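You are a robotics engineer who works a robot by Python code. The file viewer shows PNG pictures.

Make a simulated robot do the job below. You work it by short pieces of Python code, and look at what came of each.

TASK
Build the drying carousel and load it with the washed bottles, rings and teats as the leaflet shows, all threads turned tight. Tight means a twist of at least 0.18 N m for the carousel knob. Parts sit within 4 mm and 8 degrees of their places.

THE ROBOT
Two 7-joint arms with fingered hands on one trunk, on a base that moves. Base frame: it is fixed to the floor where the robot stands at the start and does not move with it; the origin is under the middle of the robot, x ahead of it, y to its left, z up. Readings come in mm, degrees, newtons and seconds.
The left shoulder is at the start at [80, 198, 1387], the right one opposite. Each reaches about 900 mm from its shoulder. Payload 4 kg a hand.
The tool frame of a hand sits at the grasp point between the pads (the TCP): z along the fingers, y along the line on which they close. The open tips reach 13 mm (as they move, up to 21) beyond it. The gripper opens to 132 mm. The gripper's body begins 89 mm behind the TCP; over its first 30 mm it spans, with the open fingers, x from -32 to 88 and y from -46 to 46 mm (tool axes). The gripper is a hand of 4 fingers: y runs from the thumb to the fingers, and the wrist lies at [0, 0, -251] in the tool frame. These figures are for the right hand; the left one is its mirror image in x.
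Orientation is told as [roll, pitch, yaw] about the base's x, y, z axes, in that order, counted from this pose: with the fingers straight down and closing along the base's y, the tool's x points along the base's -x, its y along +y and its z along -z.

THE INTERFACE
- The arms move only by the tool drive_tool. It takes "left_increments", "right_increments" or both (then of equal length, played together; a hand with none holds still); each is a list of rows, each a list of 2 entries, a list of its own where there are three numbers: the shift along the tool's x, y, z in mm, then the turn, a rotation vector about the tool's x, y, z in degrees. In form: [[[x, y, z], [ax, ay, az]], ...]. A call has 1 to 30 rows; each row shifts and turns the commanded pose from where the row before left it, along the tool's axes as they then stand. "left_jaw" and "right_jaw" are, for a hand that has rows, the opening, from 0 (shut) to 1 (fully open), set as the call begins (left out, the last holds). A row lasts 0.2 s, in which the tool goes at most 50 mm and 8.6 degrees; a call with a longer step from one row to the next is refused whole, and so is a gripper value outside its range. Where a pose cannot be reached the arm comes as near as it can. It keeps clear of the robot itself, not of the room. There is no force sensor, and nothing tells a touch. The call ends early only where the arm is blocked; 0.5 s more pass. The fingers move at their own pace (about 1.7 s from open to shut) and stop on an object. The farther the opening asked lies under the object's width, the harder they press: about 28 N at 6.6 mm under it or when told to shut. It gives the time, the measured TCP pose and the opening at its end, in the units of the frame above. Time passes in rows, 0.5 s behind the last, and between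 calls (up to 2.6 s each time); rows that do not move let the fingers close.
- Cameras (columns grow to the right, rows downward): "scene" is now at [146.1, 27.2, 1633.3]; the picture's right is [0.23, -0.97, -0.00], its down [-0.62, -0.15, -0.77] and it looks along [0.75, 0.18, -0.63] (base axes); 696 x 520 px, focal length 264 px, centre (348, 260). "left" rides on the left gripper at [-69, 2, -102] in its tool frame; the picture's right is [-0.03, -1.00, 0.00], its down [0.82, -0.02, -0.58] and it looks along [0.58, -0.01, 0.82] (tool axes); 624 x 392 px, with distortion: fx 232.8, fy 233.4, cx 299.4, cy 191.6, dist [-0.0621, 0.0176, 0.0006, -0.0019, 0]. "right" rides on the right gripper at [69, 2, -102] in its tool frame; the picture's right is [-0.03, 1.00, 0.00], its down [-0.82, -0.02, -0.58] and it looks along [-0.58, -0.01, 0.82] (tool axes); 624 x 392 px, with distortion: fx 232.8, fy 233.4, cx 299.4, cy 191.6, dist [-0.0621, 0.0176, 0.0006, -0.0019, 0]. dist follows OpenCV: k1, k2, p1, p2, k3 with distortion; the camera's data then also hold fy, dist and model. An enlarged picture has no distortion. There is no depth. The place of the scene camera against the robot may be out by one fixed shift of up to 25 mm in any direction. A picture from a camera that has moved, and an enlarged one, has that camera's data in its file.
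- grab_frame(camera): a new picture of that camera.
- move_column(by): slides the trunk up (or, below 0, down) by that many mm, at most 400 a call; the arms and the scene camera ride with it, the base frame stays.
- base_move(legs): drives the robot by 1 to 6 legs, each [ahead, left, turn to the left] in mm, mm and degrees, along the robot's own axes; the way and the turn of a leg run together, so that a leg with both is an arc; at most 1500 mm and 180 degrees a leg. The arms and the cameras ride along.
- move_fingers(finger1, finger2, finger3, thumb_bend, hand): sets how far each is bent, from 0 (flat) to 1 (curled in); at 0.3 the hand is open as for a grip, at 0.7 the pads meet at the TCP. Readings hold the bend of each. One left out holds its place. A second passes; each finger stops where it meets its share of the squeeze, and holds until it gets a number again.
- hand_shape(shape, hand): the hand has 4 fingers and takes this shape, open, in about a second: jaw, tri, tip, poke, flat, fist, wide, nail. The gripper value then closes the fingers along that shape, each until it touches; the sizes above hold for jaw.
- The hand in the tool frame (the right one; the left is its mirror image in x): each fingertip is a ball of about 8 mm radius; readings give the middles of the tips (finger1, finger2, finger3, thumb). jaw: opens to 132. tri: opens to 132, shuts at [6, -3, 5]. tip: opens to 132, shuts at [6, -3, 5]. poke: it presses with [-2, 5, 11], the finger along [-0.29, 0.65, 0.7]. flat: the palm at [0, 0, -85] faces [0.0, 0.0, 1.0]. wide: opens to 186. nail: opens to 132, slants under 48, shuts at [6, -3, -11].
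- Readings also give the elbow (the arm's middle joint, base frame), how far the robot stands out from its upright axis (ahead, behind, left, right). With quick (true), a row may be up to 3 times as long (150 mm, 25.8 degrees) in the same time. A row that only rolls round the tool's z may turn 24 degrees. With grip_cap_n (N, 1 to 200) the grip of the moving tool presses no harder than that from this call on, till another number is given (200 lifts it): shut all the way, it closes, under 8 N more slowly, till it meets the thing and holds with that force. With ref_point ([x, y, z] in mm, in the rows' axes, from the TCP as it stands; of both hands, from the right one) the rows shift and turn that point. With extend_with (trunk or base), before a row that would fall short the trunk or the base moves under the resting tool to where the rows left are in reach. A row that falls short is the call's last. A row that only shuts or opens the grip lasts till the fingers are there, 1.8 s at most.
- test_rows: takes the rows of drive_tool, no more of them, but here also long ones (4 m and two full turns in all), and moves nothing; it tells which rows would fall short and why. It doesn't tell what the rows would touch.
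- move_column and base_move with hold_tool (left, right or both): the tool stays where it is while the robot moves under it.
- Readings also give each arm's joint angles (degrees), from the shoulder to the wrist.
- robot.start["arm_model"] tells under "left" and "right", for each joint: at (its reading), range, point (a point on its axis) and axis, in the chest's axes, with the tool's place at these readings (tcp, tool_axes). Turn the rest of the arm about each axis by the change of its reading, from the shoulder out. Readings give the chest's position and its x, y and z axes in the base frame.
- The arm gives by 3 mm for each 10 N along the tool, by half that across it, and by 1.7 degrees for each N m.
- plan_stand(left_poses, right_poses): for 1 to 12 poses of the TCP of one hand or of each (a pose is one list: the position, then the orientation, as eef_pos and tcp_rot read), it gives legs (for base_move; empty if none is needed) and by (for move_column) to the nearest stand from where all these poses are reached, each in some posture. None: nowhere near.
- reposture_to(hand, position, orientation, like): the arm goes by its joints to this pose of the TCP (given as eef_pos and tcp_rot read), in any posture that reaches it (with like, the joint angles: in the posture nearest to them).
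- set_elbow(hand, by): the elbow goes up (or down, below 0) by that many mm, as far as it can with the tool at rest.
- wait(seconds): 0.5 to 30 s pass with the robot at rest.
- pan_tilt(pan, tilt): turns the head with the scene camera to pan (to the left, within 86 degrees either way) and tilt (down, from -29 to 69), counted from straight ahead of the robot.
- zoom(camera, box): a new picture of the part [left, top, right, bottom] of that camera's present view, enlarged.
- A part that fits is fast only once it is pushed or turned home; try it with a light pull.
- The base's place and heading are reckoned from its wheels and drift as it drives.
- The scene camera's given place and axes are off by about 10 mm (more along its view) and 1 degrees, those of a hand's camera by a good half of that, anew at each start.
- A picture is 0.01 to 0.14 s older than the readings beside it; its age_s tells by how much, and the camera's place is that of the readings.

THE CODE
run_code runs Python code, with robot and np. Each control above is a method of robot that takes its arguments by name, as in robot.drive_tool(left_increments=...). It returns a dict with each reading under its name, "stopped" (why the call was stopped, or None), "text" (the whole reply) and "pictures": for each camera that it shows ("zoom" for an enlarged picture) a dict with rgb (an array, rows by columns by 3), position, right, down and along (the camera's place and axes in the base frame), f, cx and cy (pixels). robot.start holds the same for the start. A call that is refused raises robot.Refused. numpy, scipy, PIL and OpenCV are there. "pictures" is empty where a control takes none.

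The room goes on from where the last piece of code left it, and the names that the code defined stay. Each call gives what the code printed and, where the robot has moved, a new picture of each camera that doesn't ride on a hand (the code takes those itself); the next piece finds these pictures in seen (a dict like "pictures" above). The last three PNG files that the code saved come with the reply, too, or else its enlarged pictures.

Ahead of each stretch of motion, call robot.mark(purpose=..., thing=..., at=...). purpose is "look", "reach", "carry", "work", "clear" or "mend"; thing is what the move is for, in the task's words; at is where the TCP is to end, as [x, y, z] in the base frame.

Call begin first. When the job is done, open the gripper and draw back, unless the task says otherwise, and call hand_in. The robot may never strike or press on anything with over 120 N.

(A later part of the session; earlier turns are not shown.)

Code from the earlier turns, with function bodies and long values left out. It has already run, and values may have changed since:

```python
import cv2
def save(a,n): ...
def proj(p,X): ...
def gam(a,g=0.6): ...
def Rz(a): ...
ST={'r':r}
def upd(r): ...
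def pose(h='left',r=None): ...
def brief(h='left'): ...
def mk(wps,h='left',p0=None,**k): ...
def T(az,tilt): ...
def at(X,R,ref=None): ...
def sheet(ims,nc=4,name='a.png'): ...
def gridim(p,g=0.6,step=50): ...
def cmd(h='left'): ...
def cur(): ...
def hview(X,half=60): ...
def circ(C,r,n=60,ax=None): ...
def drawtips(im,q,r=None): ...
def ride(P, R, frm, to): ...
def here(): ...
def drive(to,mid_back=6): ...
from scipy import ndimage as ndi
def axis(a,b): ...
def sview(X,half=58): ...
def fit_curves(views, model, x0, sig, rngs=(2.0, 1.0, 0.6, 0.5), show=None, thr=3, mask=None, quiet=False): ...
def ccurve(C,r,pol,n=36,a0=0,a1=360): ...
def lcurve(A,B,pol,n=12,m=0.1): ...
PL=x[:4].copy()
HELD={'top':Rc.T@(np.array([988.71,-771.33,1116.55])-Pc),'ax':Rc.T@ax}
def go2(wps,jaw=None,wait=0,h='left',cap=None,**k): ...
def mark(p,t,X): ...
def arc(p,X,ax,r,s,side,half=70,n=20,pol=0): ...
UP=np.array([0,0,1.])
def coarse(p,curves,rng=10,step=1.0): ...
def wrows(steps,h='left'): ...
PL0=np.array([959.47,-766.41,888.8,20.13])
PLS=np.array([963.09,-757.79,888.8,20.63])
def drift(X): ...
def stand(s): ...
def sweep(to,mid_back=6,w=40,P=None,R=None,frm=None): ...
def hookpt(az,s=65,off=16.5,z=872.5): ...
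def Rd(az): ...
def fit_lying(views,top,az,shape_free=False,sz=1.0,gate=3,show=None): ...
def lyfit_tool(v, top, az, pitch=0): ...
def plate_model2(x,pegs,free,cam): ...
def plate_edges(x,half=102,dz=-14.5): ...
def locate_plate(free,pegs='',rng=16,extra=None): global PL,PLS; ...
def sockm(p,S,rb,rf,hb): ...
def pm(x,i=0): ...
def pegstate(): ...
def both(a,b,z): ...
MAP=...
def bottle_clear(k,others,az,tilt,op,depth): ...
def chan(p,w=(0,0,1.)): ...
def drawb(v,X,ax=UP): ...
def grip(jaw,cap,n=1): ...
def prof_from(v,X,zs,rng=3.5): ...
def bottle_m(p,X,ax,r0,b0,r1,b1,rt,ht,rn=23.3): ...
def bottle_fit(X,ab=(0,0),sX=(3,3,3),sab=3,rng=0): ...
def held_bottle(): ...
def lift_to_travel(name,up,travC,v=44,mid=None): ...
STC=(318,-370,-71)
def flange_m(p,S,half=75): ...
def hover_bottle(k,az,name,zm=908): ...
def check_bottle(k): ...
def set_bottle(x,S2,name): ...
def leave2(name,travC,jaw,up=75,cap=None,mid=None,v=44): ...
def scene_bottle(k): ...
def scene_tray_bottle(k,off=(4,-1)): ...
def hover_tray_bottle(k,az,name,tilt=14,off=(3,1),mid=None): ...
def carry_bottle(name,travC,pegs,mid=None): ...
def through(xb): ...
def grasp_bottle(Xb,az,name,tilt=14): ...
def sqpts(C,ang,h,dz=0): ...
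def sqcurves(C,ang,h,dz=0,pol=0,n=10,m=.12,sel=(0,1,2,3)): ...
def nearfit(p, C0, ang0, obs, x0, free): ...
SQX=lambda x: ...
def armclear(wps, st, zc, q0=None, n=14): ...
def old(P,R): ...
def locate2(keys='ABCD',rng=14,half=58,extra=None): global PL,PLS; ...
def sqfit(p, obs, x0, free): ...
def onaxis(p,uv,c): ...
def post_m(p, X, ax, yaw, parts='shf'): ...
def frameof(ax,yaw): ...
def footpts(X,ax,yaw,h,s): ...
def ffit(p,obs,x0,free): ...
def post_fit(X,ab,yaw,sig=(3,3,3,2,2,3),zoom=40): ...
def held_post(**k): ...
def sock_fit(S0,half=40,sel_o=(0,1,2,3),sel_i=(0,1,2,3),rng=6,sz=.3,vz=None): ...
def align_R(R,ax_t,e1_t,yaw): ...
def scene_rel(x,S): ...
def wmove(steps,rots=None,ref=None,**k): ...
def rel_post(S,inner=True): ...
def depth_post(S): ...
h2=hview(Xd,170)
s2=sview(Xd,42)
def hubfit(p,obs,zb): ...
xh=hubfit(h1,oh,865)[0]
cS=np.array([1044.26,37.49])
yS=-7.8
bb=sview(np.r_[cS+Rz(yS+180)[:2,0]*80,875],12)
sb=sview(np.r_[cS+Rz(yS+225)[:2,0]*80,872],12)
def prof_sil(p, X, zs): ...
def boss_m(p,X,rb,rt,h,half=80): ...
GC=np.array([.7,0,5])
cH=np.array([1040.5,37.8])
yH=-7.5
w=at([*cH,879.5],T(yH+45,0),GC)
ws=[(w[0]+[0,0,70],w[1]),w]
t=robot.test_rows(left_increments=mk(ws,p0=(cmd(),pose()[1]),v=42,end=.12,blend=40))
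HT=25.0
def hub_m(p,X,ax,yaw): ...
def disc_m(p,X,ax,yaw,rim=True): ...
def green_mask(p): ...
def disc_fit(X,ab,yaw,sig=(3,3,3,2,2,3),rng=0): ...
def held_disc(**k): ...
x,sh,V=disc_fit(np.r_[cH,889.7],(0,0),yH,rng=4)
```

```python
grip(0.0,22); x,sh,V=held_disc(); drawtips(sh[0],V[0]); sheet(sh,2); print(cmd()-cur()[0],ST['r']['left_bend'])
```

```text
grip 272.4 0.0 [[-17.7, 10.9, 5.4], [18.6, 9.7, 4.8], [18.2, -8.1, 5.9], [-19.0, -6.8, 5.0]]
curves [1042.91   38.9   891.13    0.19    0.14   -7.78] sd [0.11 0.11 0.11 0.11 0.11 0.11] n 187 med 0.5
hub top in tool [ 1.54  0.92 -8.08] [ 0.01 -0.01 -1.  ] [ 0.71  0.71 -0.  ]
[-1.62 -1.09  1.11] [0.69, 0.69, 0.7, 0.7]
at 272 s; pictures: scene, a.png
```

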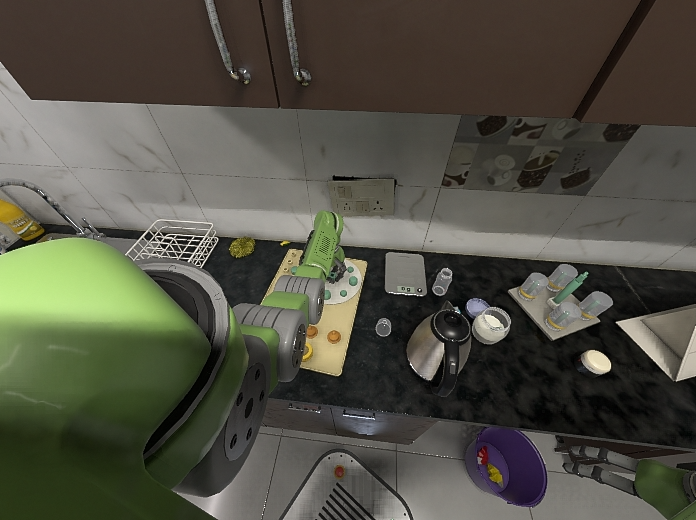

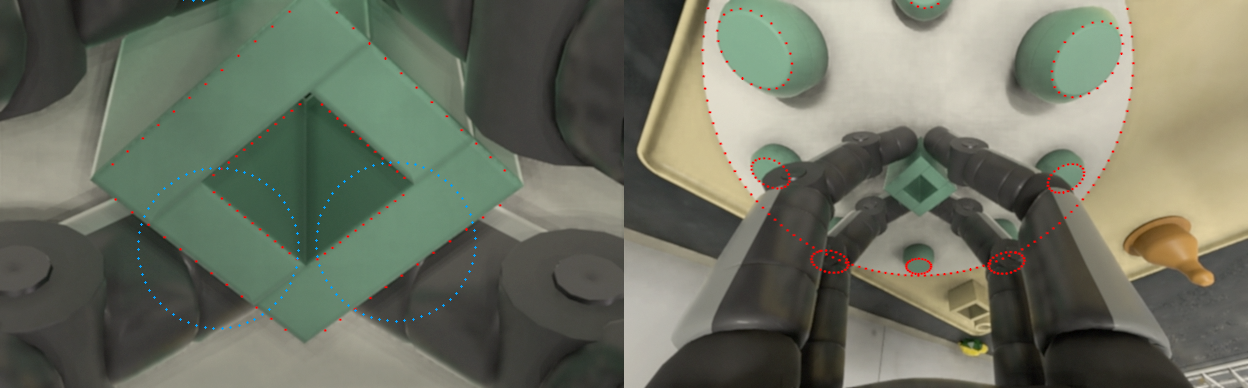

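```python
mark("carry","disc",drift([*PL0[:2],1029]))
wmove([[.8,.5,3],[0,0,7],[0,0,10]]); print(ST['r']['left_fingertips'])
x,sh,V=held_disc(); sheet(sh,2); print(cmd()-cur()[0])
```

```text
t 273.5 pos [1040.7, 39.1, 903.0] rot [-0.3, 0.1, -142.8] w 0.0 q [28.5, 38.0, 4.5, 48.1, 144.0, 110.4, 94.0] elb [732.3, 52.7, 1186.5] base [322.4, -66.1, -31.0] chestz 1420.3
[[-18.2, 8.4, 3.9], [17.9, 6.7, 4.4], [17.4, -6.1, 4.8], [-20.1, -4.4, 4.3]]
curves [1042.37   39.5   912.02    0.84   -0.02   -6.88] sd [0.14 0.14 0.13 0.13 0.13 0.1 ] n 160 med 0.54
hub top in tool [ 1.48  1.24 -9.38] [ 0.01  0.   -1.  ] [0.72 0.69 0.01]
[ 0.61 -1.03  1.28]
at 274 s; pictures: scene, a.png
```

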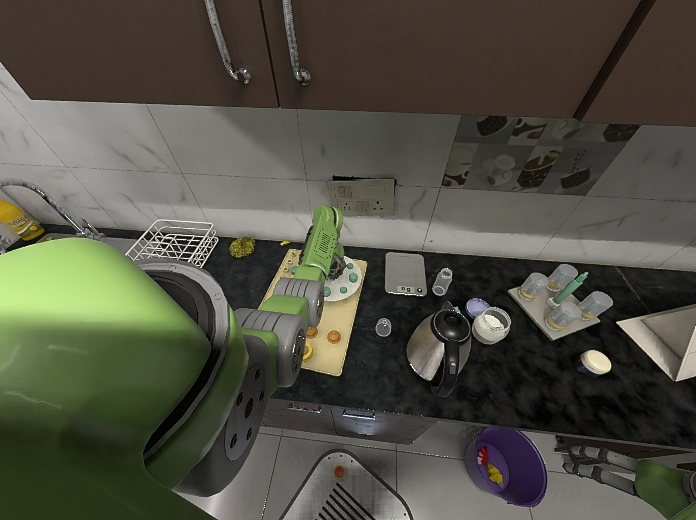

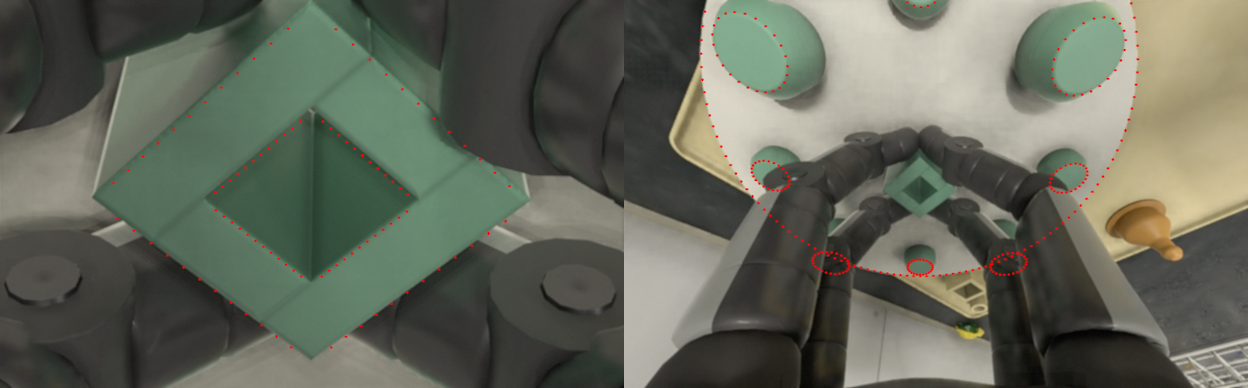

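```python
Rc=T(20.13-45,0); Pc=np.array([*PL0[:2],1095.])+[-28,20,0]
wT=ride(drift(Pc),Rz(PLS[3]-PL0[3])@Rc,here(),stand(STC)); print(wT[0])
for s in sweep(stand(STC),P=wT[0],R=wT[1]): print(s[:2],'disc-wall',round(1243+0.07*(s[1]-140)-s[0]-110.4),end='; ')
P,R=cur(); ws=[(P+[0,0,60],R),wT]
t=robot.test_rows(left_increments=mk(ws,p0=(cmd(),pose()[1]),v=32,start=.3,blend=40)); print(t['text'][:200])
if 'every row is in reach' in t:
    go2(ws,v=32,start=.3,blend=40); print(ST['r']['left_fingertips']); x,sh,V=held_disc(); sheet(sh,2)
```

```text
[1034.3    39.88 1095.  ]
(1057, -97) disc-wall 59; (1052, -193) disc-wall 57; (1040, -288) disc-wall 63; (1021, -381) disc-wall 75; (1009, -475) disc-wall 81; (990, -567) disc-wall 93; (964, -658) disc-wall 113; (931, -746) disc-wall 140; every row is in reach
left fingertips at the last pose, as now bent (base frame): [[1018.0, 28.0, 1090.0], [1053.0, 38.0, 1090.0], [1049.0, 51.0, 1089.0], [1013.0, 39.0, 1090.0]]
rows 9 err [ 0.3   0.12 -1.9 ] [-0.29 -0.08  0.37]
t 275.8 pos [1034.6, 40.0, 1093.1] rot [0.3, 0.0, -164.5] w 0.0 q [28.8, 28.5, 40.4, 46.9, 114.1, 155.1, 41.6] elb [739.6, 52.6, 1245.6] base [322.4, -66.1, -31.0] chestz 1421.1
[[-18.2, 8.4, 3.9], [17.9, 6.7, 4.4], [17.4, -6.1, 4.8], [-20.1, -4.4, 4.3]]
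curves [1034.24   40.85 1102.69    0.75    0.05  -28.01] sd [0.1  0.13 0.13 0.13 0.12 0.12] n 153 med 0.45
hub top in tool [ 1.42  1.25 -9.45] [ 0.01  0.01 -1.  ] [0.73 0.69 0.01]
at 276 s; pictures: scene, a.png
```

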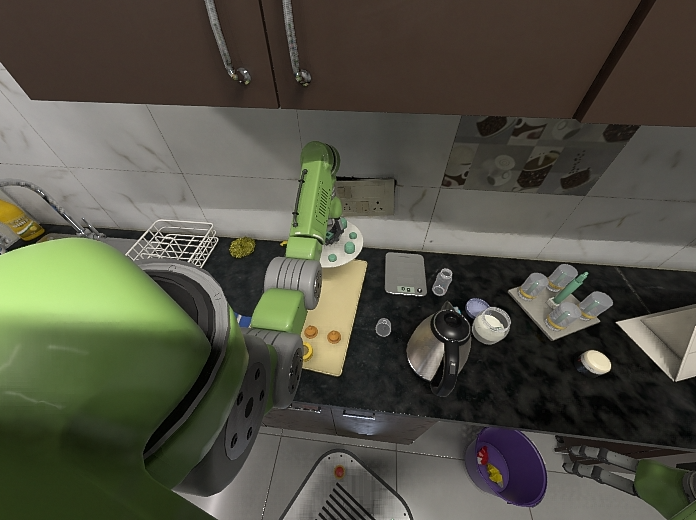

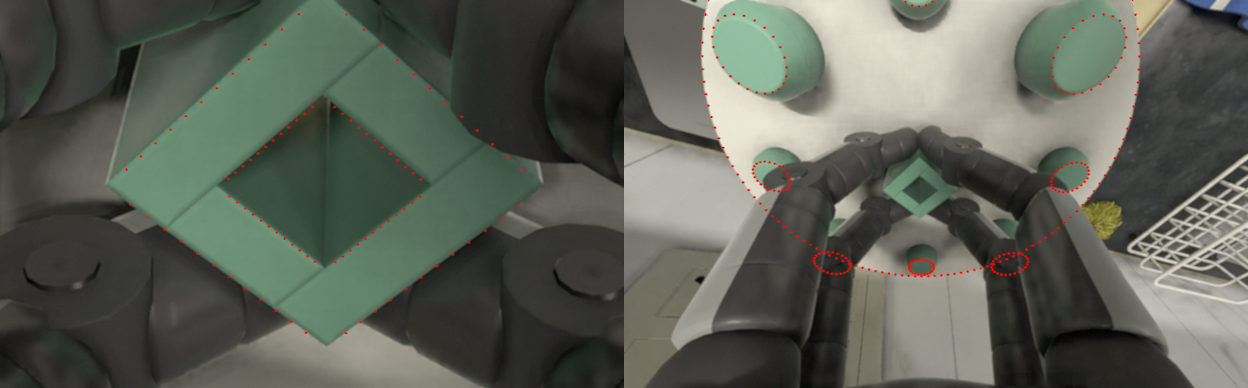

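```python
drive(stand(STC)); x,sh,V=held_disc(); im=locate2('CD'); vs=sview(PL[:3]+[0,0,110],75); sheet([im,vs['rgb'],sh[1]],2)
```

```text
[[96.2, -122.3, -18.12], [135.8, -76.1, -18.12]] took 3.099999999999966
t 278.9 pos [965.7, -704.4, 1092.1] rot [0.1, 0.0, 159.9] w 0.0 q [28.9, 28.4, 40.3, 46.9, 114.2, 155.0, 41.6] elb [734.7, -521.0, 1246.5] base [328.3, -374.9, -66.5] chestz 1421.5
curves [ 967.32 -706.34 1103.1     0.24   -0.76  -62.95] sd [0.18 0.24 0.18 0.2  0.17 0.16] n 80 med 0.41
hub top in tool [ 1.56  1.66 -9.33] [ 0.01  0.01 -1.  ] [0.73 0.68 0.02]
coarse [ 0. -3.  0.] 4.985131054917748
curves [ 988.74 -733.15  888.8    23.24] sd [0.13 0.16 0.05 0.11] n 269 med 0.5
PLS [ 990.84 -732.85  888.8    23.74]
at 279 s; pictures: scene, a.png
```

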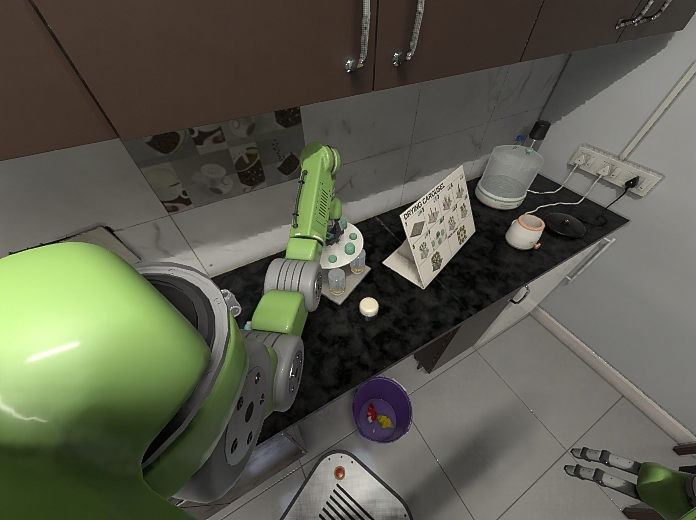

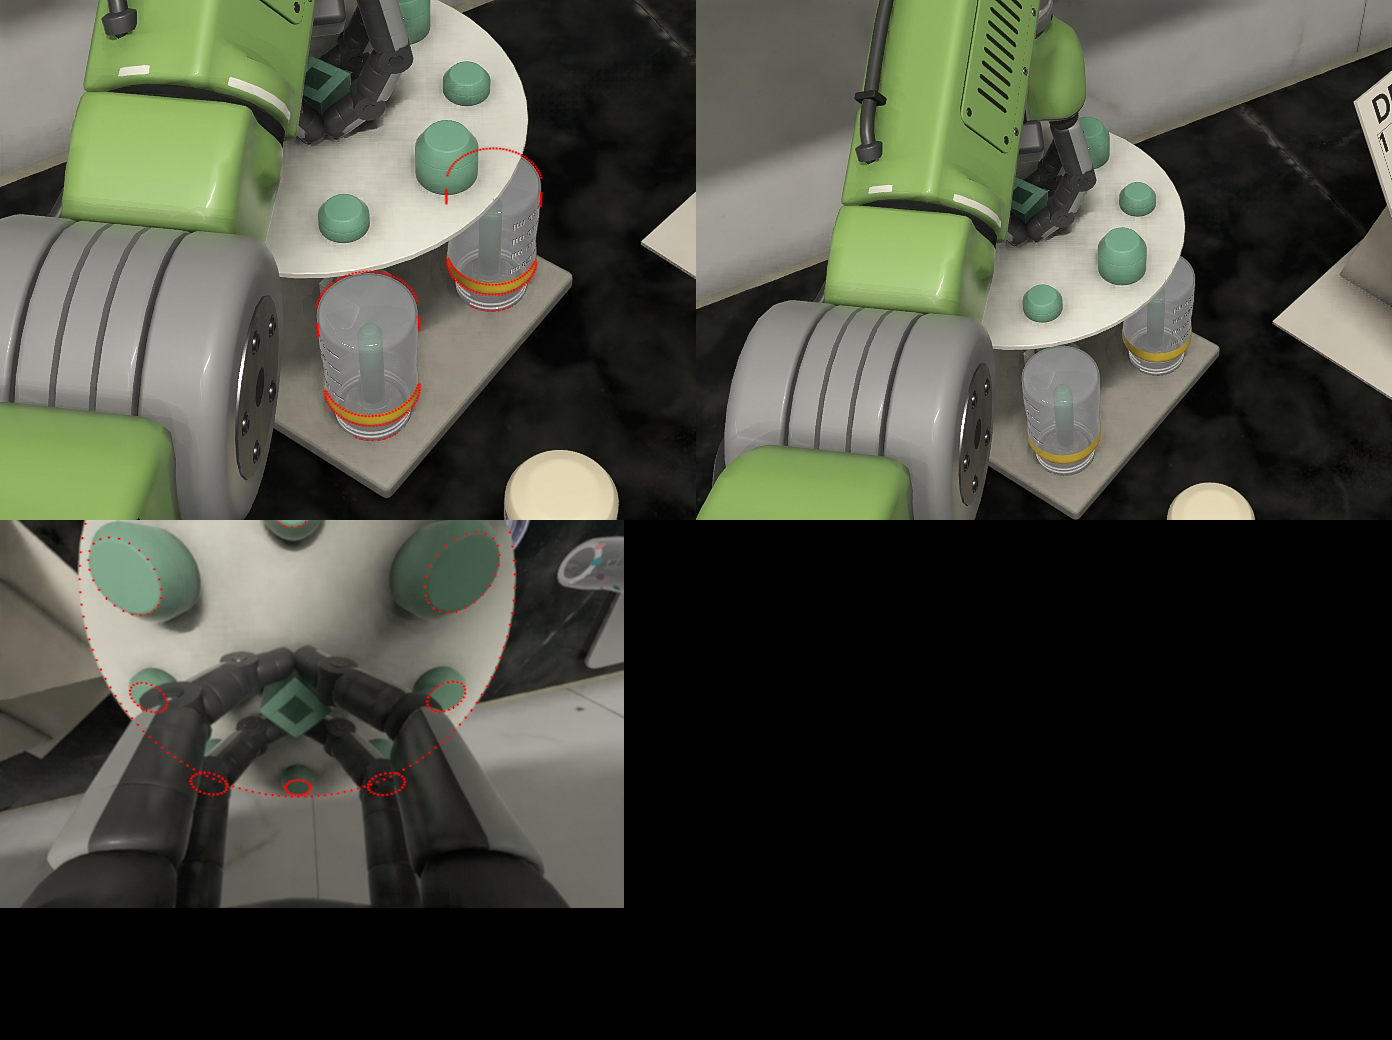

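```python
def green_mask(p):
    g=cv2.GaussianBlur(p['rgb'],(0,0),1).astype(float); return cv2.erode(((g.mean(-1)>80)|(g[...,1]>1.16*g[...,0]+2)).astype(np.uint8),np.ones((7,7),np.uint8))>0
def scene_disc(x,sig=(3,3,.01,.01,.01,1),half=62):
    vs=sview(x[:3]-[0,0,25],half); g=cv2.GaussianBlur(vs['rgb'],(0,0),1).astype(float); sh=[]
    bad=((g[...,1]-g[...,2])>35)|((g.mean(-1)<70)&(np.abs(g[...,1]-g[...,0])<8)&False); M=cv2.dilate(bad.astype(np.uint8),np.ones((9,9),np.uint8))==0
    def md(y,i=0):
        a=axis(*y[3:5]); F=frameof(a,y[5]); o=[]; t=np.radians(np.arange(0,360,15.))[:,None]
        cc=lambda C,r,t=t:(C+r*(np.cos(t)*F[:,0]+np.sin(t)*F[:,1]),-np.sin(t)*F[:,0]+np.cos(t)*F[:,1],0)
        for k in range(8):
            d=F@(Rz(45*k)@[80.6,0,0]); C=y[:3]+d-a*HT; rel=(np.degrees(np.arctan2(d[1],d[0]))+25)%360
            if 170<rel<310: o+=[cc(C+a*25.8,11.45) if k%2==0 else cc(C+a*11.9,9.47),arc(vs,C,a,15.8 if k%2==0 else 12.6,0,-1,80,20)]
        o.append(ccurve(y[:3]-a*HT,110.4,0,50,250,340)); return o
    x0=np.array(x,float); d,sc=coarse(vs,md(x0),5,.5); x0[:3]+=d
    y=fit_curves([vs],md,x0,sig,rngs=(1.5,1,.6),thr=1.2,show=sh,mask=lambda i,uv:M[np.clip(uv[:,1].astype(int),0,519),np.clip(uv[:,0].astype(int),0,695)]); return y,sh[0]
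x,sh,V=held_disc(); y,im=scene_disc(x); print('scene-hand',y-x)
PH=PLS[:2]+[.9,-.75]; PSc=PLS[:2]+[0,-1.1]; yawD=PLS[3]+.1-90
tgt=(PH+PSc-(y-x)[:2])/2; print('targets',PH,PSc-(y-x)[:2]); save(im,'a.png')
```

```text
curves [ 967.06 -705.92 1103.31   -0.04   -0.53  -62.71] sd [0.1  0.08 0.15 0.19 0.14 0.13] n 153 med 0.43
hub top in tool [ 1.17  1.35 -9.55] [ 0.    0.01 -1.  ] [0.74 0.68 0.01]
curves [ 962.82 -705.66 1103.31   -0.04   -0.53  -63.49] sd [0.16 0.17 0.01 0.01 0.01 0.15] n 169 med 0.47
scene-hand [-4.24  0.26 -0.    0.   -0.   -0.78]
targets [ 991.74 -733.6 ] [ 995.08 -734.21]
at 279 s; pictures: a.png
```

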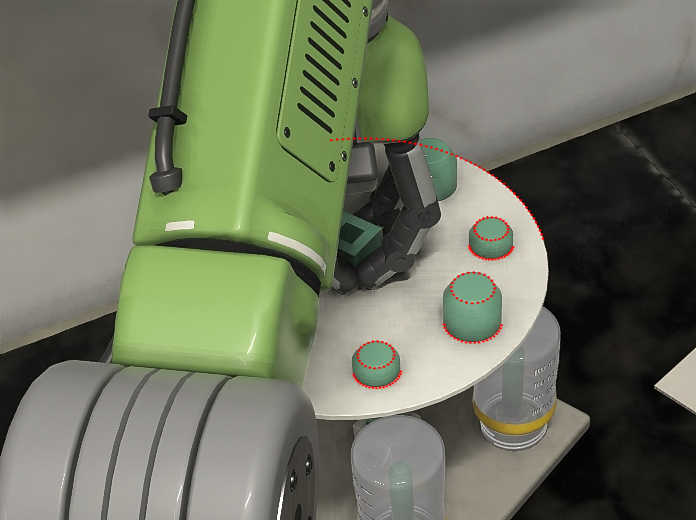

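```python
tgt=np.array([992.5,-733.5]); Rd=align_R(None,HELD['ax'],HELD['e1'],yawD+.3); w=at([*tgt,1047.5+5+28.5+1.5],Rd,HELD['tip']); mark("carry","disc",w[0]-[0,0,42]); print(w[0])
ws=[(w[0]+[0,0,10],Rd),w]; t=robot.test_rows(left_increments=mk(ws,p0=(cmd(),pose()[1]),v=16,end=.2,blend=8)); print(t['text'][:60])
go2(ws,v=16,end=.2,blend=8)
x,sh,V=held_disc(); _=locate2('CD',rng=3); y,im=scene_disc(x); y2,im=scene_disc(x,(6,6,6,.01,.01,1)); print(y2-x,cmd()-cur()[0]); sheet([im,_],2)
```

```text
[ 991.93 -731.91 1072.94]
every row is in reach
left fingertips at the last pose, as n
rows 6 err [-0.03 -1.89  0.66] [-0.12 -0.26 -0.  ]
t 281.4 pos [991.9, -733.8, 1073.6] rot [0.7, 0.4, 156.7] w 0.0 q [28.2, 41.3, 23.1, 45.9, 125.7, 141.4, 50.4] elb [753.0, -538.2, 1255.6] base [328.3, -374.7, -66.5] chestz 1420.3
curves [ 992.33 -734.84 1082.95   -0.14    0.22  -65.61] sd [0.09 0.08 0.14 0.17 0.14 0.13] n 160 med 0.45
hub top in tool [ 1.32  1.42 -9.43] [ 0.    0.01 -1.  ] [0.74 0.67 0.01]
coarse [0. 0. 0.] 4.784907007931008
curves [ 988.6  -733.41  888.8    23.23] sd [0.13 0.17 0.05 0.11] n 272 med 0.66
PLS [ 990.7  -733.11  888.8    23.73]
curves [ 989.35 -735.46 1082.95   -0.14    0.22  -66.61] sd [0.17 0.18 0.01 0.01 0.01 0.15] n 167 med 0.47
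curves [ 988.04 -734.59 1084.47   -0.14    0.22  -66.53] sd [1.15 0.78 1.32 0.01 0.01 0.16] n 167 med 0.43
[-4.3   0.26  1.51 -0.   -0.   -0.92] [ 0.06  1.06 -0.99]
at 281 s; pictures: scene, a.png
```

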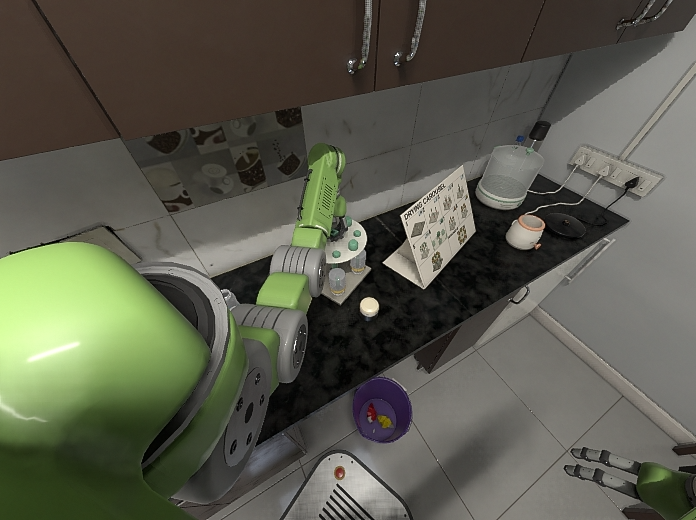

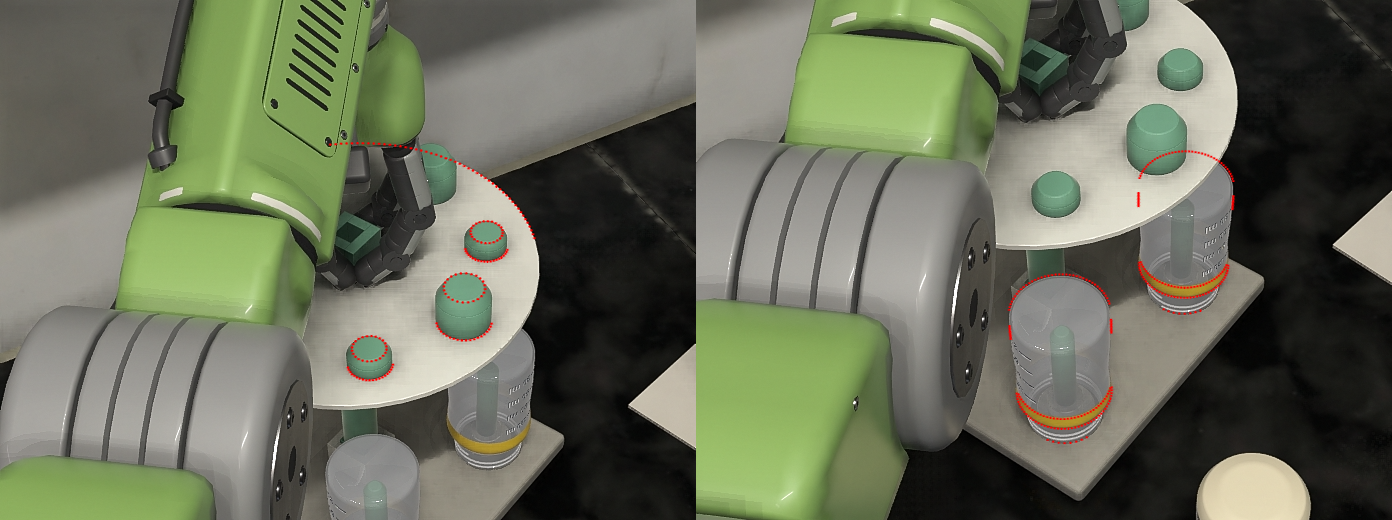

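```python
wmove([[.4,.4,-3],[0,0,-5],[0,0,-4],[0,0,-3]]); x,sh,V=held_disc(); print(cmd()-cur()[0],ST['r']['left_fingertips']); sheet([gam(V[0]['rgb'],.6),sview(x[:3],16)['rgb']],2)
```

```text
t 282.7 pos [993.0, -731.5, 1058.0] rot [0.7, 0.4, 156.8] w 0.0 q [28.4, 41.2, 20.7, 46.7, 128.0, 138.2, 52.6] elb [755.2, -543.8, 1247.7] base [328.3, -374.7, -66.5] chestz 1420.3
curves [ 992.72 -733.22 1067.99   -0.21    0.06  -65.49] sd [0.1  0.09 0.15 0.16 0.14 0.13] n 162 med 0.46
hub top in tool [ 1.27  1.42 -9.51] [ 0.    0.01 -1.  ] [0.74 0.67 0.01]
[-0.21 -0.15 -0.67] [[-18.2, 8.4, 3.9], [17.9, 6.7, 4.4], [18.6, -6.7, 4.0], [-19.3, -4.6, 4.0]]
at 283 s; pictures: scene, a.png
```

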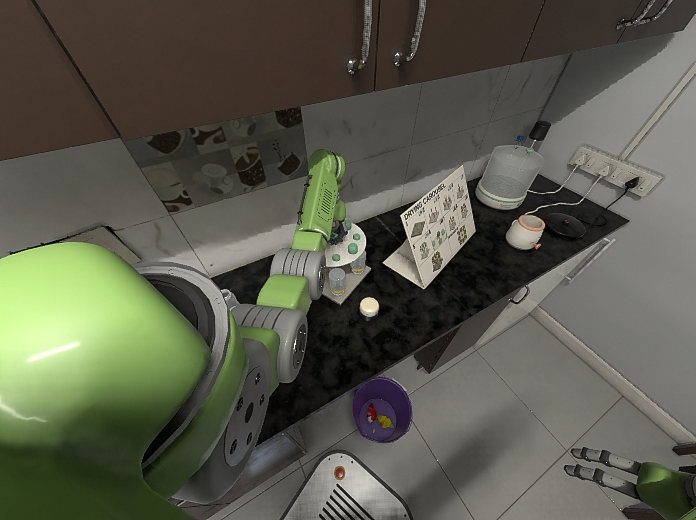

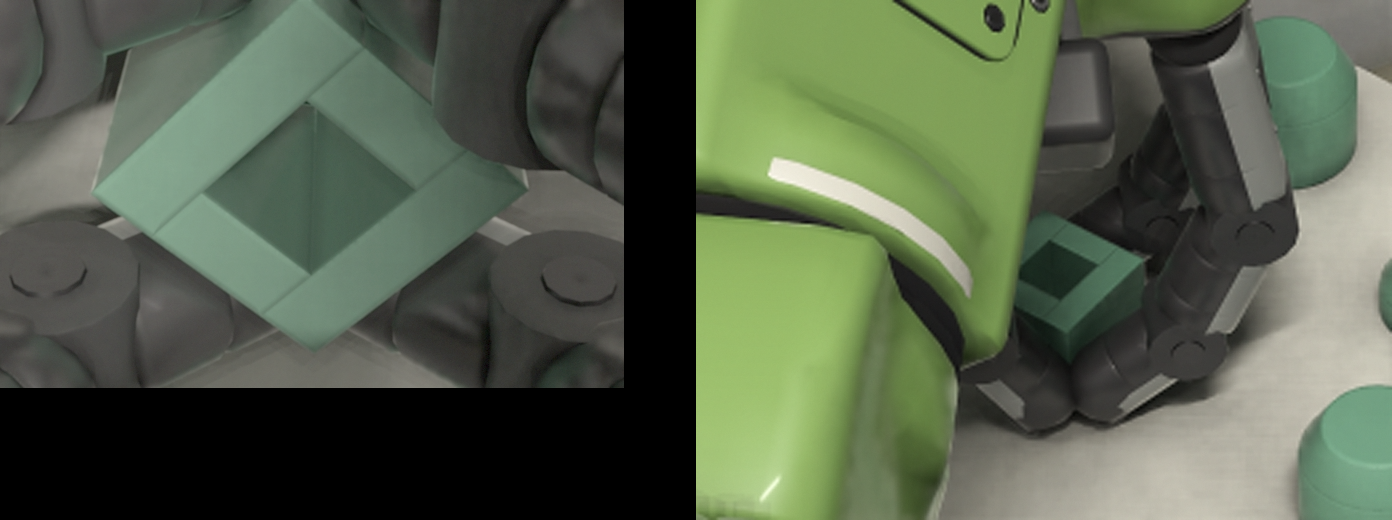

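```python
wmove([[0,-.2,-3],[0,0,-4],[0,0,-5]]); x,sh,V=held_disc(); print(cmd()-cur()[0],ST['r']['left_fingertips']); sheet([gam(V[0]['rgb'],.6),sview(x[:3],16)['rgb']],2)
```

```text
t 283.8 pos [991.5, -730.9, 1046.6] rot [0.7, 0.4, 156.8] w 0.0 q [28.4, 41.0, 19.2, 47.3, 129.6, 136.0, 54.2] elb [751.4, -536.6, 1242.1] base [328.3, -374.7, -66.5] chestz 1420.3
curves [ 991.19 -733.72 1054.41   -0.08    0.1   -65.4 ] sd [0.09 0.09 0.14 0.16 0.15 0.13] n 152 med 0.42
hub top in tool [ 1.3   1.44 -9.48] [ 0.    0.01 -1.  ] [0.74 0.67 0.01]
[ 1.33 -0.71 -0.19] [[-18.2, 8.4, 3.9], [17.9, 6.7, 4.4], [18.6, -6.7, 4.0], [-19.3, -4.6, 4.0]]
at 284 s; pictures: scene, a.png
```

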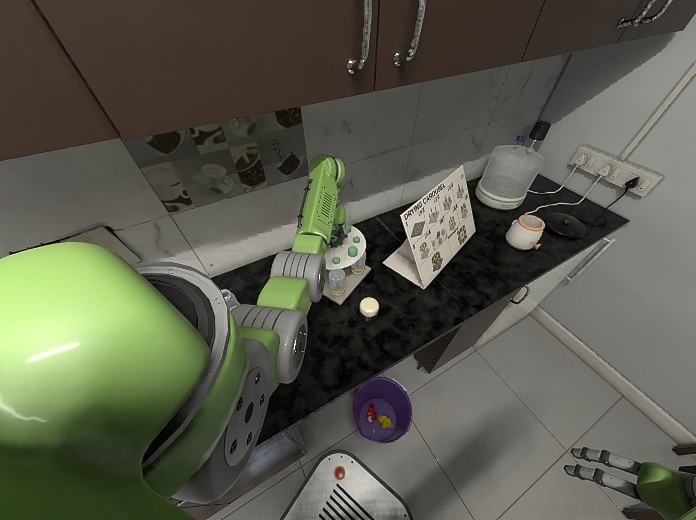

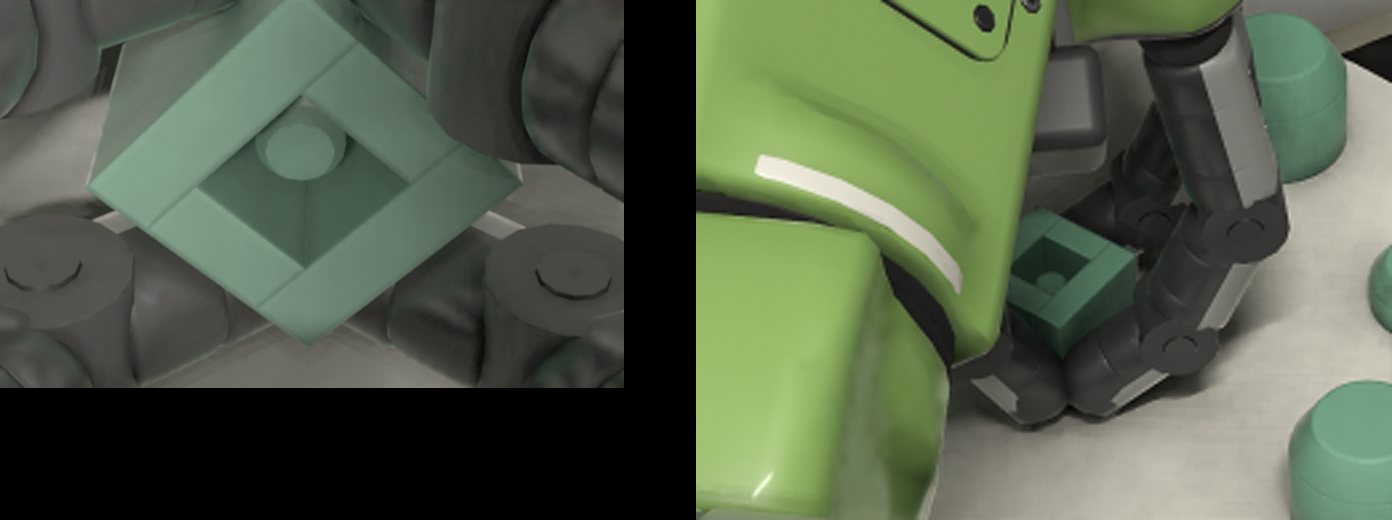

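```python
mark("work","disc",pose()[0]-[0,0,15])
wmove([[-.6,.3,-5],[-.3,0,-6],[0,0,-4],[0,0,-3],[0,0,-1.5]]); x,sh,V=held_disc(); print(cmd()-cur()[0],ST['r']['left_fingertips']); sheet([gam(V[0]['rgb'],.6),sview(x[:3],16)['rgb']],2)
```

```text
t 285.3 pos [990.9, -731.5, 1028.5] rot [0.7, 0.4, 156.8] w 0.0 q [28.3, 41.6, 15.9, 48.7, 131.2, 133.7, 55.8] elb [751.0, -537.7, 1228.5] base [328.3, -374.7, -66.5] chestz 1416.1
curves [ 992.26 -733.22 1038.05   -0.1    -0.12  -65.34] sd [0.09 0.09 0.15 0.17 0.15 0.14] n 147 med 0.45
hub top in tool [ 1.33  1.43 -9.61] [ 0.01  0.01 -1.  ] [0.74 0.67 0.01]
[ 0.34 -0.16 -2.39] [[-18.2, 8.4, 3.9], [17.9, 6.7, 4.4], [18.6, -6.7, 4.0], [-19.3, -4.6, 4.0]]
at 285 s; pictures: scene, a.png
```

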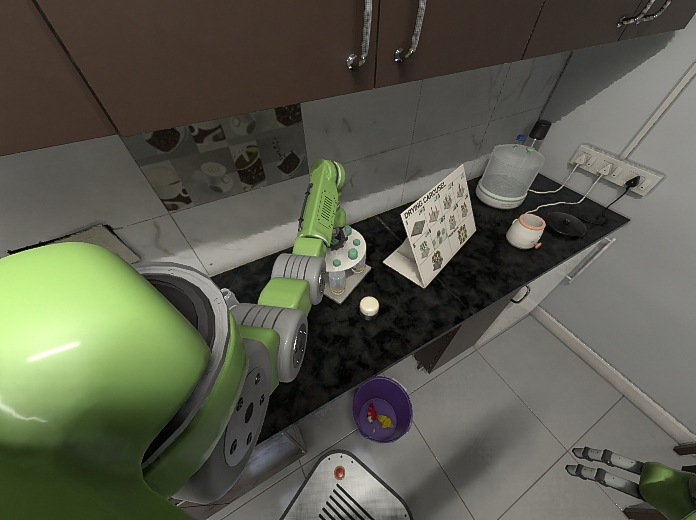

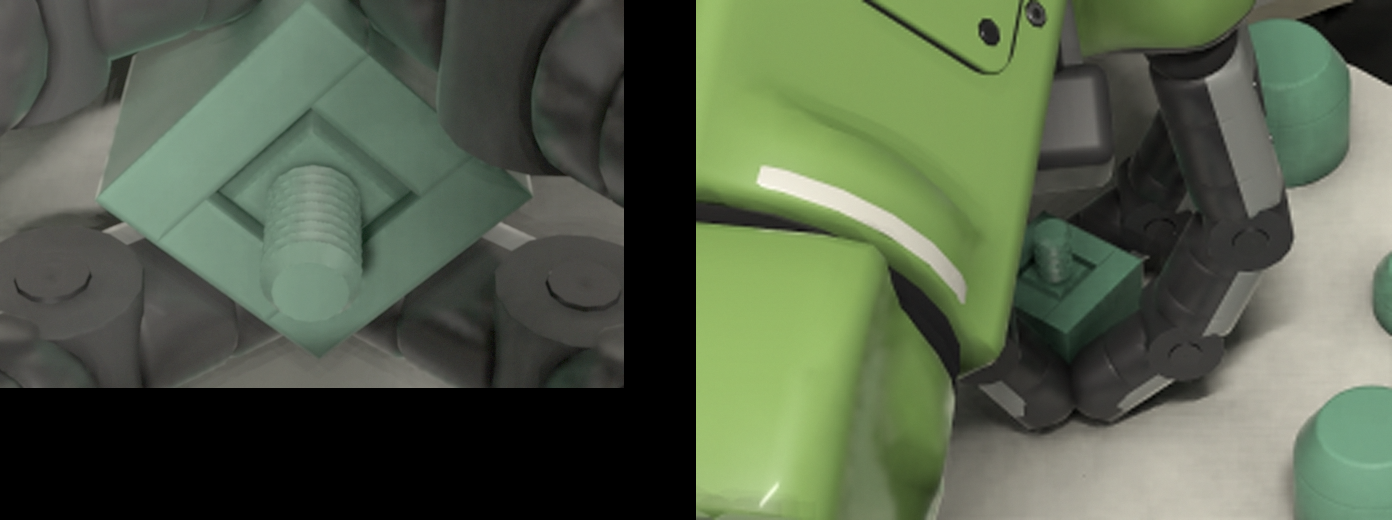

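```python
def stud_top(x):
    vz=hview(x[:3]+[0,0,6],30); sh=[]; a=axis(*x[3:5])
    md=lambda s,i=0:[ccurve(x[:3]+a*s[0],s[1],0,24)]
    best=max(((coarse(vz,md([h,2.9]),0,1)[1],h) for h in np.arange(6,15,.25))); s=fit_curves([vz],md,[best[1],2.9],[1,1],rngs=(.5,.3),thr=.5,show=sh,quiet=True); print('stud top above hub, r',s); return sh[0]
i0=stud_top(x)
wmove([[0,0,-2],[0,0,-1.2]]); x,sh,V=held_disc(); print(cmd()-cur()[0],ST['r']['left_fingertips']); sheet([gam(i0,.6),gam(stud_top(x),.6)],2)
```

```text
stud top above hub, r [12.21  2.94]
t 286.2 pos [991.2, -731.8, 1028.4] rot [0.7, 0.5, 156.8] w 0.0 q [28.3, 42.2, 15.2, 48.3, 131.7, 132.9, 56.4] elb [752.4, -538.2, 1232.2] base [328.3, -374.7, -66.5] chestz 1415.2
curves [ 992.61 -733.47 1038.08   -0.01   -0.22  -65.18] sd [0.1  0.09 0.16 0.16 0.14 0.13] n 155 med 0.48
hub top in tool [ 1.36  1.45 -9.74] [ 0.01  0.02 -1.  ] [0.74 0.67 0.02]
[-0.24 -0.15 -5.29] [[-18.2, 8.4, 3.9], [17.9, 6.7, 4.4], [18.6, -6.7, 4.0], [-19.3, -4.6, 4.0]]
stud top above hub, r [12.08  2.93]
at 286 s; pictures: scene, a.png
```

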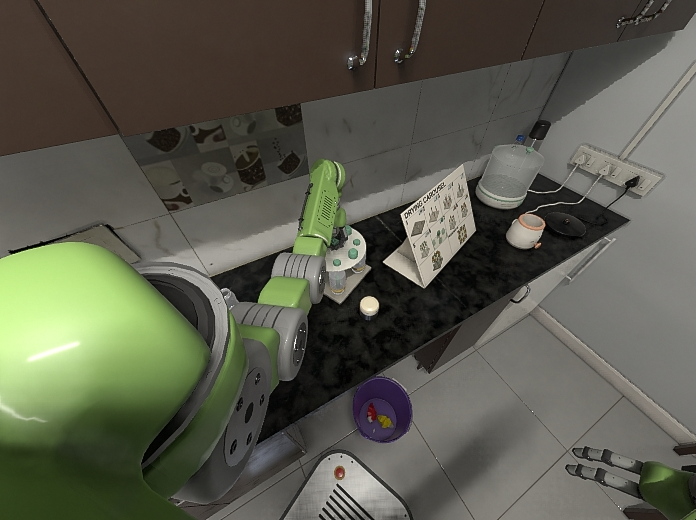

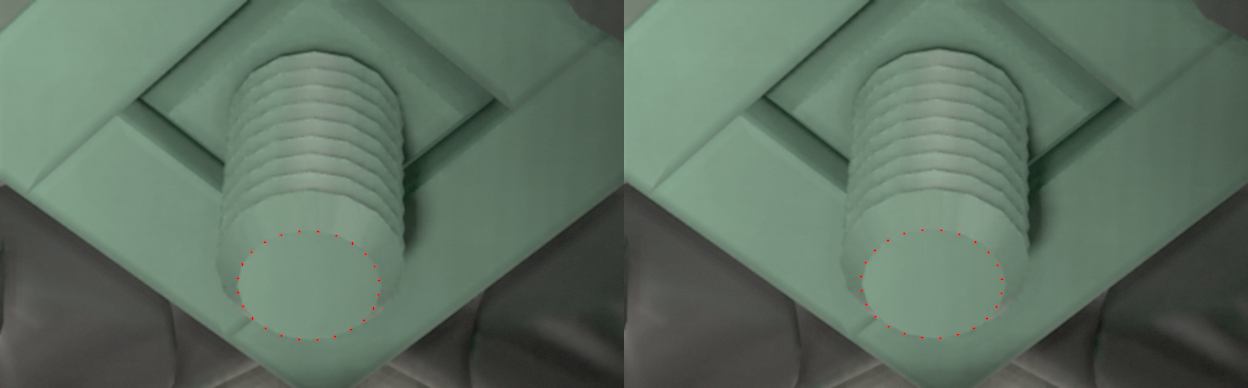

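```python
XD=x.copy(); STK=(345,40,-48)
tp=ride(np.array([1080,146,1095.]),T(79,0),STC,STK); print(tp[0])
P,R=pose(); tr=(drift(tp[0]),Rz(PLS[3]-PL0[3])@tp[1]); mark("clear","disc",tr[0])
c0=cmd(); rows=wrows([[0,0,4],[0,0,1.5],[0,0,0]]); p1=(c0+[0,0,5.5],R); rows+=mk([(P+[0,0,50],R),tr],p0=p1,v=44,start=.3,blend=30)
t=robot.test_rows(left_increments=rows); print(t['text'][:100],len(rows))
if 'every row is in reach' in t: r=upd(robot.drive_tool(left_increments=rows,left_jaw=.32)); brief()
im=locate2('CD',rng=3); y,i2=scene_disc(XD); print(y[:2]-PLS[:2],y[5]-PLS[3]); sheet([im,i2],2); print(sweep(stand(STK)))
```

```text
[1035.99 -559.61 1095.  ]
every row is in reach
left fingertips at the last pose, as now bent (base frame): [[1053.0, -541.0,  17
t 290.2 pos [1055.5, -520.1, 1094.7] rot [-0.3, -0.2, -120.7] w 41.9 q [50.5, 30.8, 33.4, 53.9, 104.9, 165.1, 90.2] elb [780.1, -439.6, 1235.5] base [328.3, -374.7, -66.5] chestz 1420.8
coarse [ 1. -1.  0.] 4.586207003852502
curves [ 988.71 -733.53  888.8    23.21] sd [0.13 0.15 0.05 0.1 ] n 253 med 0.5
PLS [ 990.81 -733.23  888.8    23.71]
curves [ 989.21 -734.36 1038.08   -0.01   -0.22  -66.35] sd [0.16 0.17 0.01 0.01 0.01 0.15] n 183 med 0.44
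[-1.59 -1.13] -90.05726494112146
[(1050, -472, 'wall', 84, 'cab', 40), (1060, -386, 'wall', 80, 'cab', 41), (1065, -299, 'wall', 81, 'cab', 44), (1066, -212, 'wall', 86, 'cab', 50), (1076, -126, 'wall', 82, 'cab', 46), (1082, -40, 'wall', 83, 'cab', 43), (1083, 46, 'wall', 88, 'cab', 44), (1080, 132, 'wall', 97, 'cab', 46)]
at 290 s; pictures: scene, a.png
```

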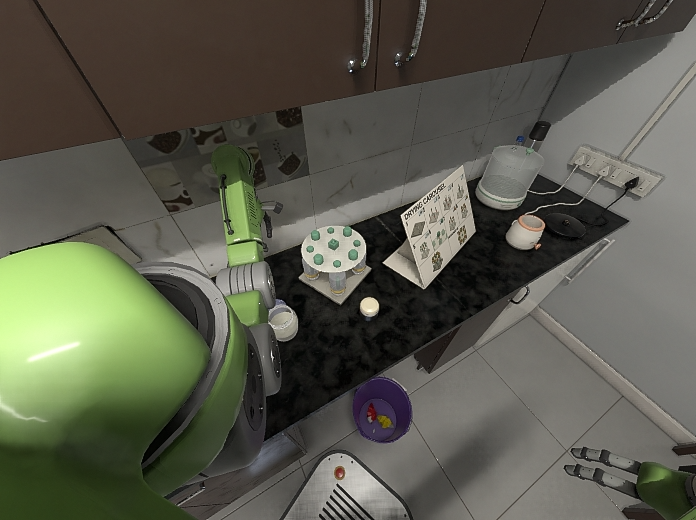

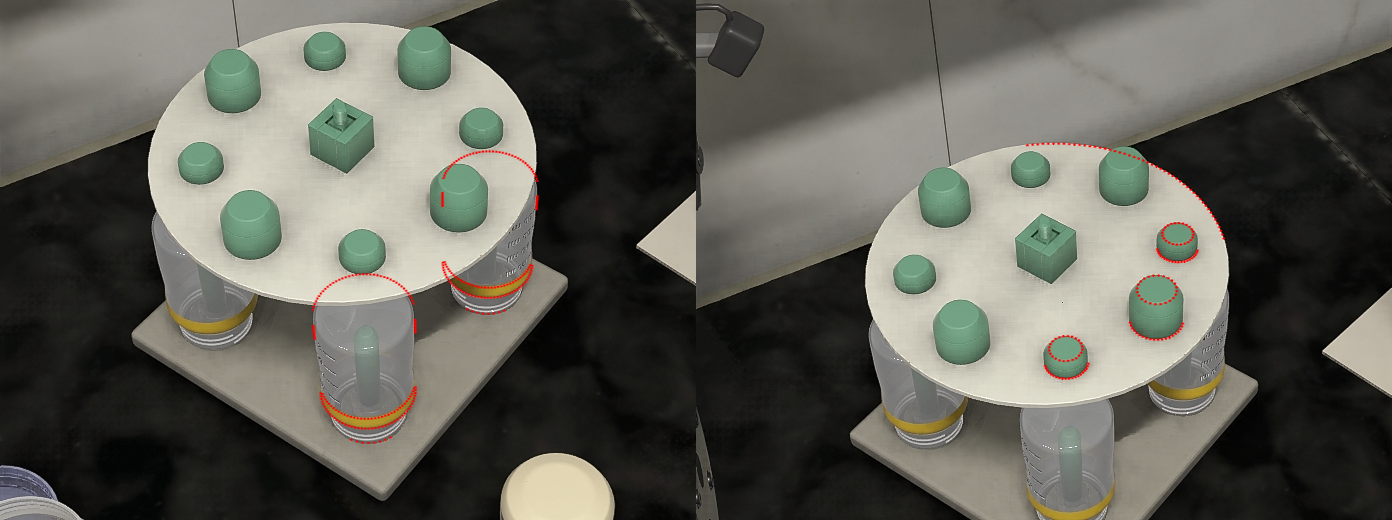

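```python
ZH=1038.08; ZD=ZH-HT
def boss_xy(k,x): return np.r_[x[:2],0]+Rz(x[2]+45*k)@[80.6,0,0]
def disc_scene_m(vs,x,ks=range(8),rim=(255,405),hub=True):
    o=[]
    for k in ks:
        C=boss_xy(k,x)+[0,0,ZD]; o+=[ccurve(C+[0,0,25.8],11.45,0,24) if k%2==0 else ccurve(C+[0,0,11.9],9.47,0,24),arc(vs,C,UP,15.8 if k%2==0 else 12.6,0,-1,80,20)]
    if hub: o+=sqcurves([*x[:2],ZH],x[2],12.93,0,0,8)
    return o+[ccurve([*x[:2],ZD],110.4,0,80,*rim)]
def locate3(ks=range(8),rng=12,hub=True,store=False):
    global PL,PLS,DOFF
    vs=sview(np.r_[PLS[:2],ZD],52); sh=[]; g=cv2.GaussianBlur(vs['rgb'],(0,0),1).astype(float)
    M=cv2.dilate(((g[...,1]-g[...,2])>35).astype(np.uint8),np.ones((9,9),np.uint8))==0
    x0=np.r_[PLS[:2],PLS[3]]+DOFF; md=lambda x,i=0:disc_scene_m(vs,x,ks,hub=hub); d,sc=coarse(vs,md(x0),rng,1.)
    x=fit_curves([vs],md,x0+[d[0],d[1],0],[3,3,2],rngs=(2,1.2,.8,.5),thr=1.2,show=sh,mask=lambda i,uv:M[np.clip(uv[:,1].astype(int),0,519),np.clip(uv[:,0].astype(int),0,695)])
    if store: DOFF=x-np.r_[PLS[:2],PLS[3]]; print('DOFF',DOFF)
    else: y=x-DOFF; PLS=np.array([y[0],y[1],888.8,y[2]]); PL=PLS+[1.2,-1.2,0,0]; print('coarse',d,round(sc,2),'PLS',PLS)
    return sh[0]
DOFF=np.array([-1.6,-1.1,0]); save(locate3(rng=2,store=True),'b.png')
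mark("reach","knob",drift([*MAP['knob'],878]))
drive(stand(STK))
Xk=drift([*MAP['knob'],870]); h1=hview(Xk,40); h2=hview(Xk,130); s1=sview(Xk,14)
sheet([gridim(h1,.8),gridim(h2,.8),gridim(s1,.8)],2)
```

```text
curves [ 989.11 -734.14   23.61] sd [0.08 0.07 0.06] n 458 med 0.47
DOFF [-1.7  -0.91 -0.1 ]
[[-181.8, 93.4, 11.04], [-152.8, 135.6, 11.04]] took 3.400000000000034
t 293.6 pos [1052.7, 177.6, 1095.4] rot [-0.4, -0.5, -98.5] w 41.9 q [50.5, 30.4, 34.1, 53.5, 104.9, 165.1, 90.2] elb [770.1, 146.4, 1234.8] base [321.3, 35.8, -44.6] chestz 1420.8
at 294 s; pictures: scene, b.png, a.png
```

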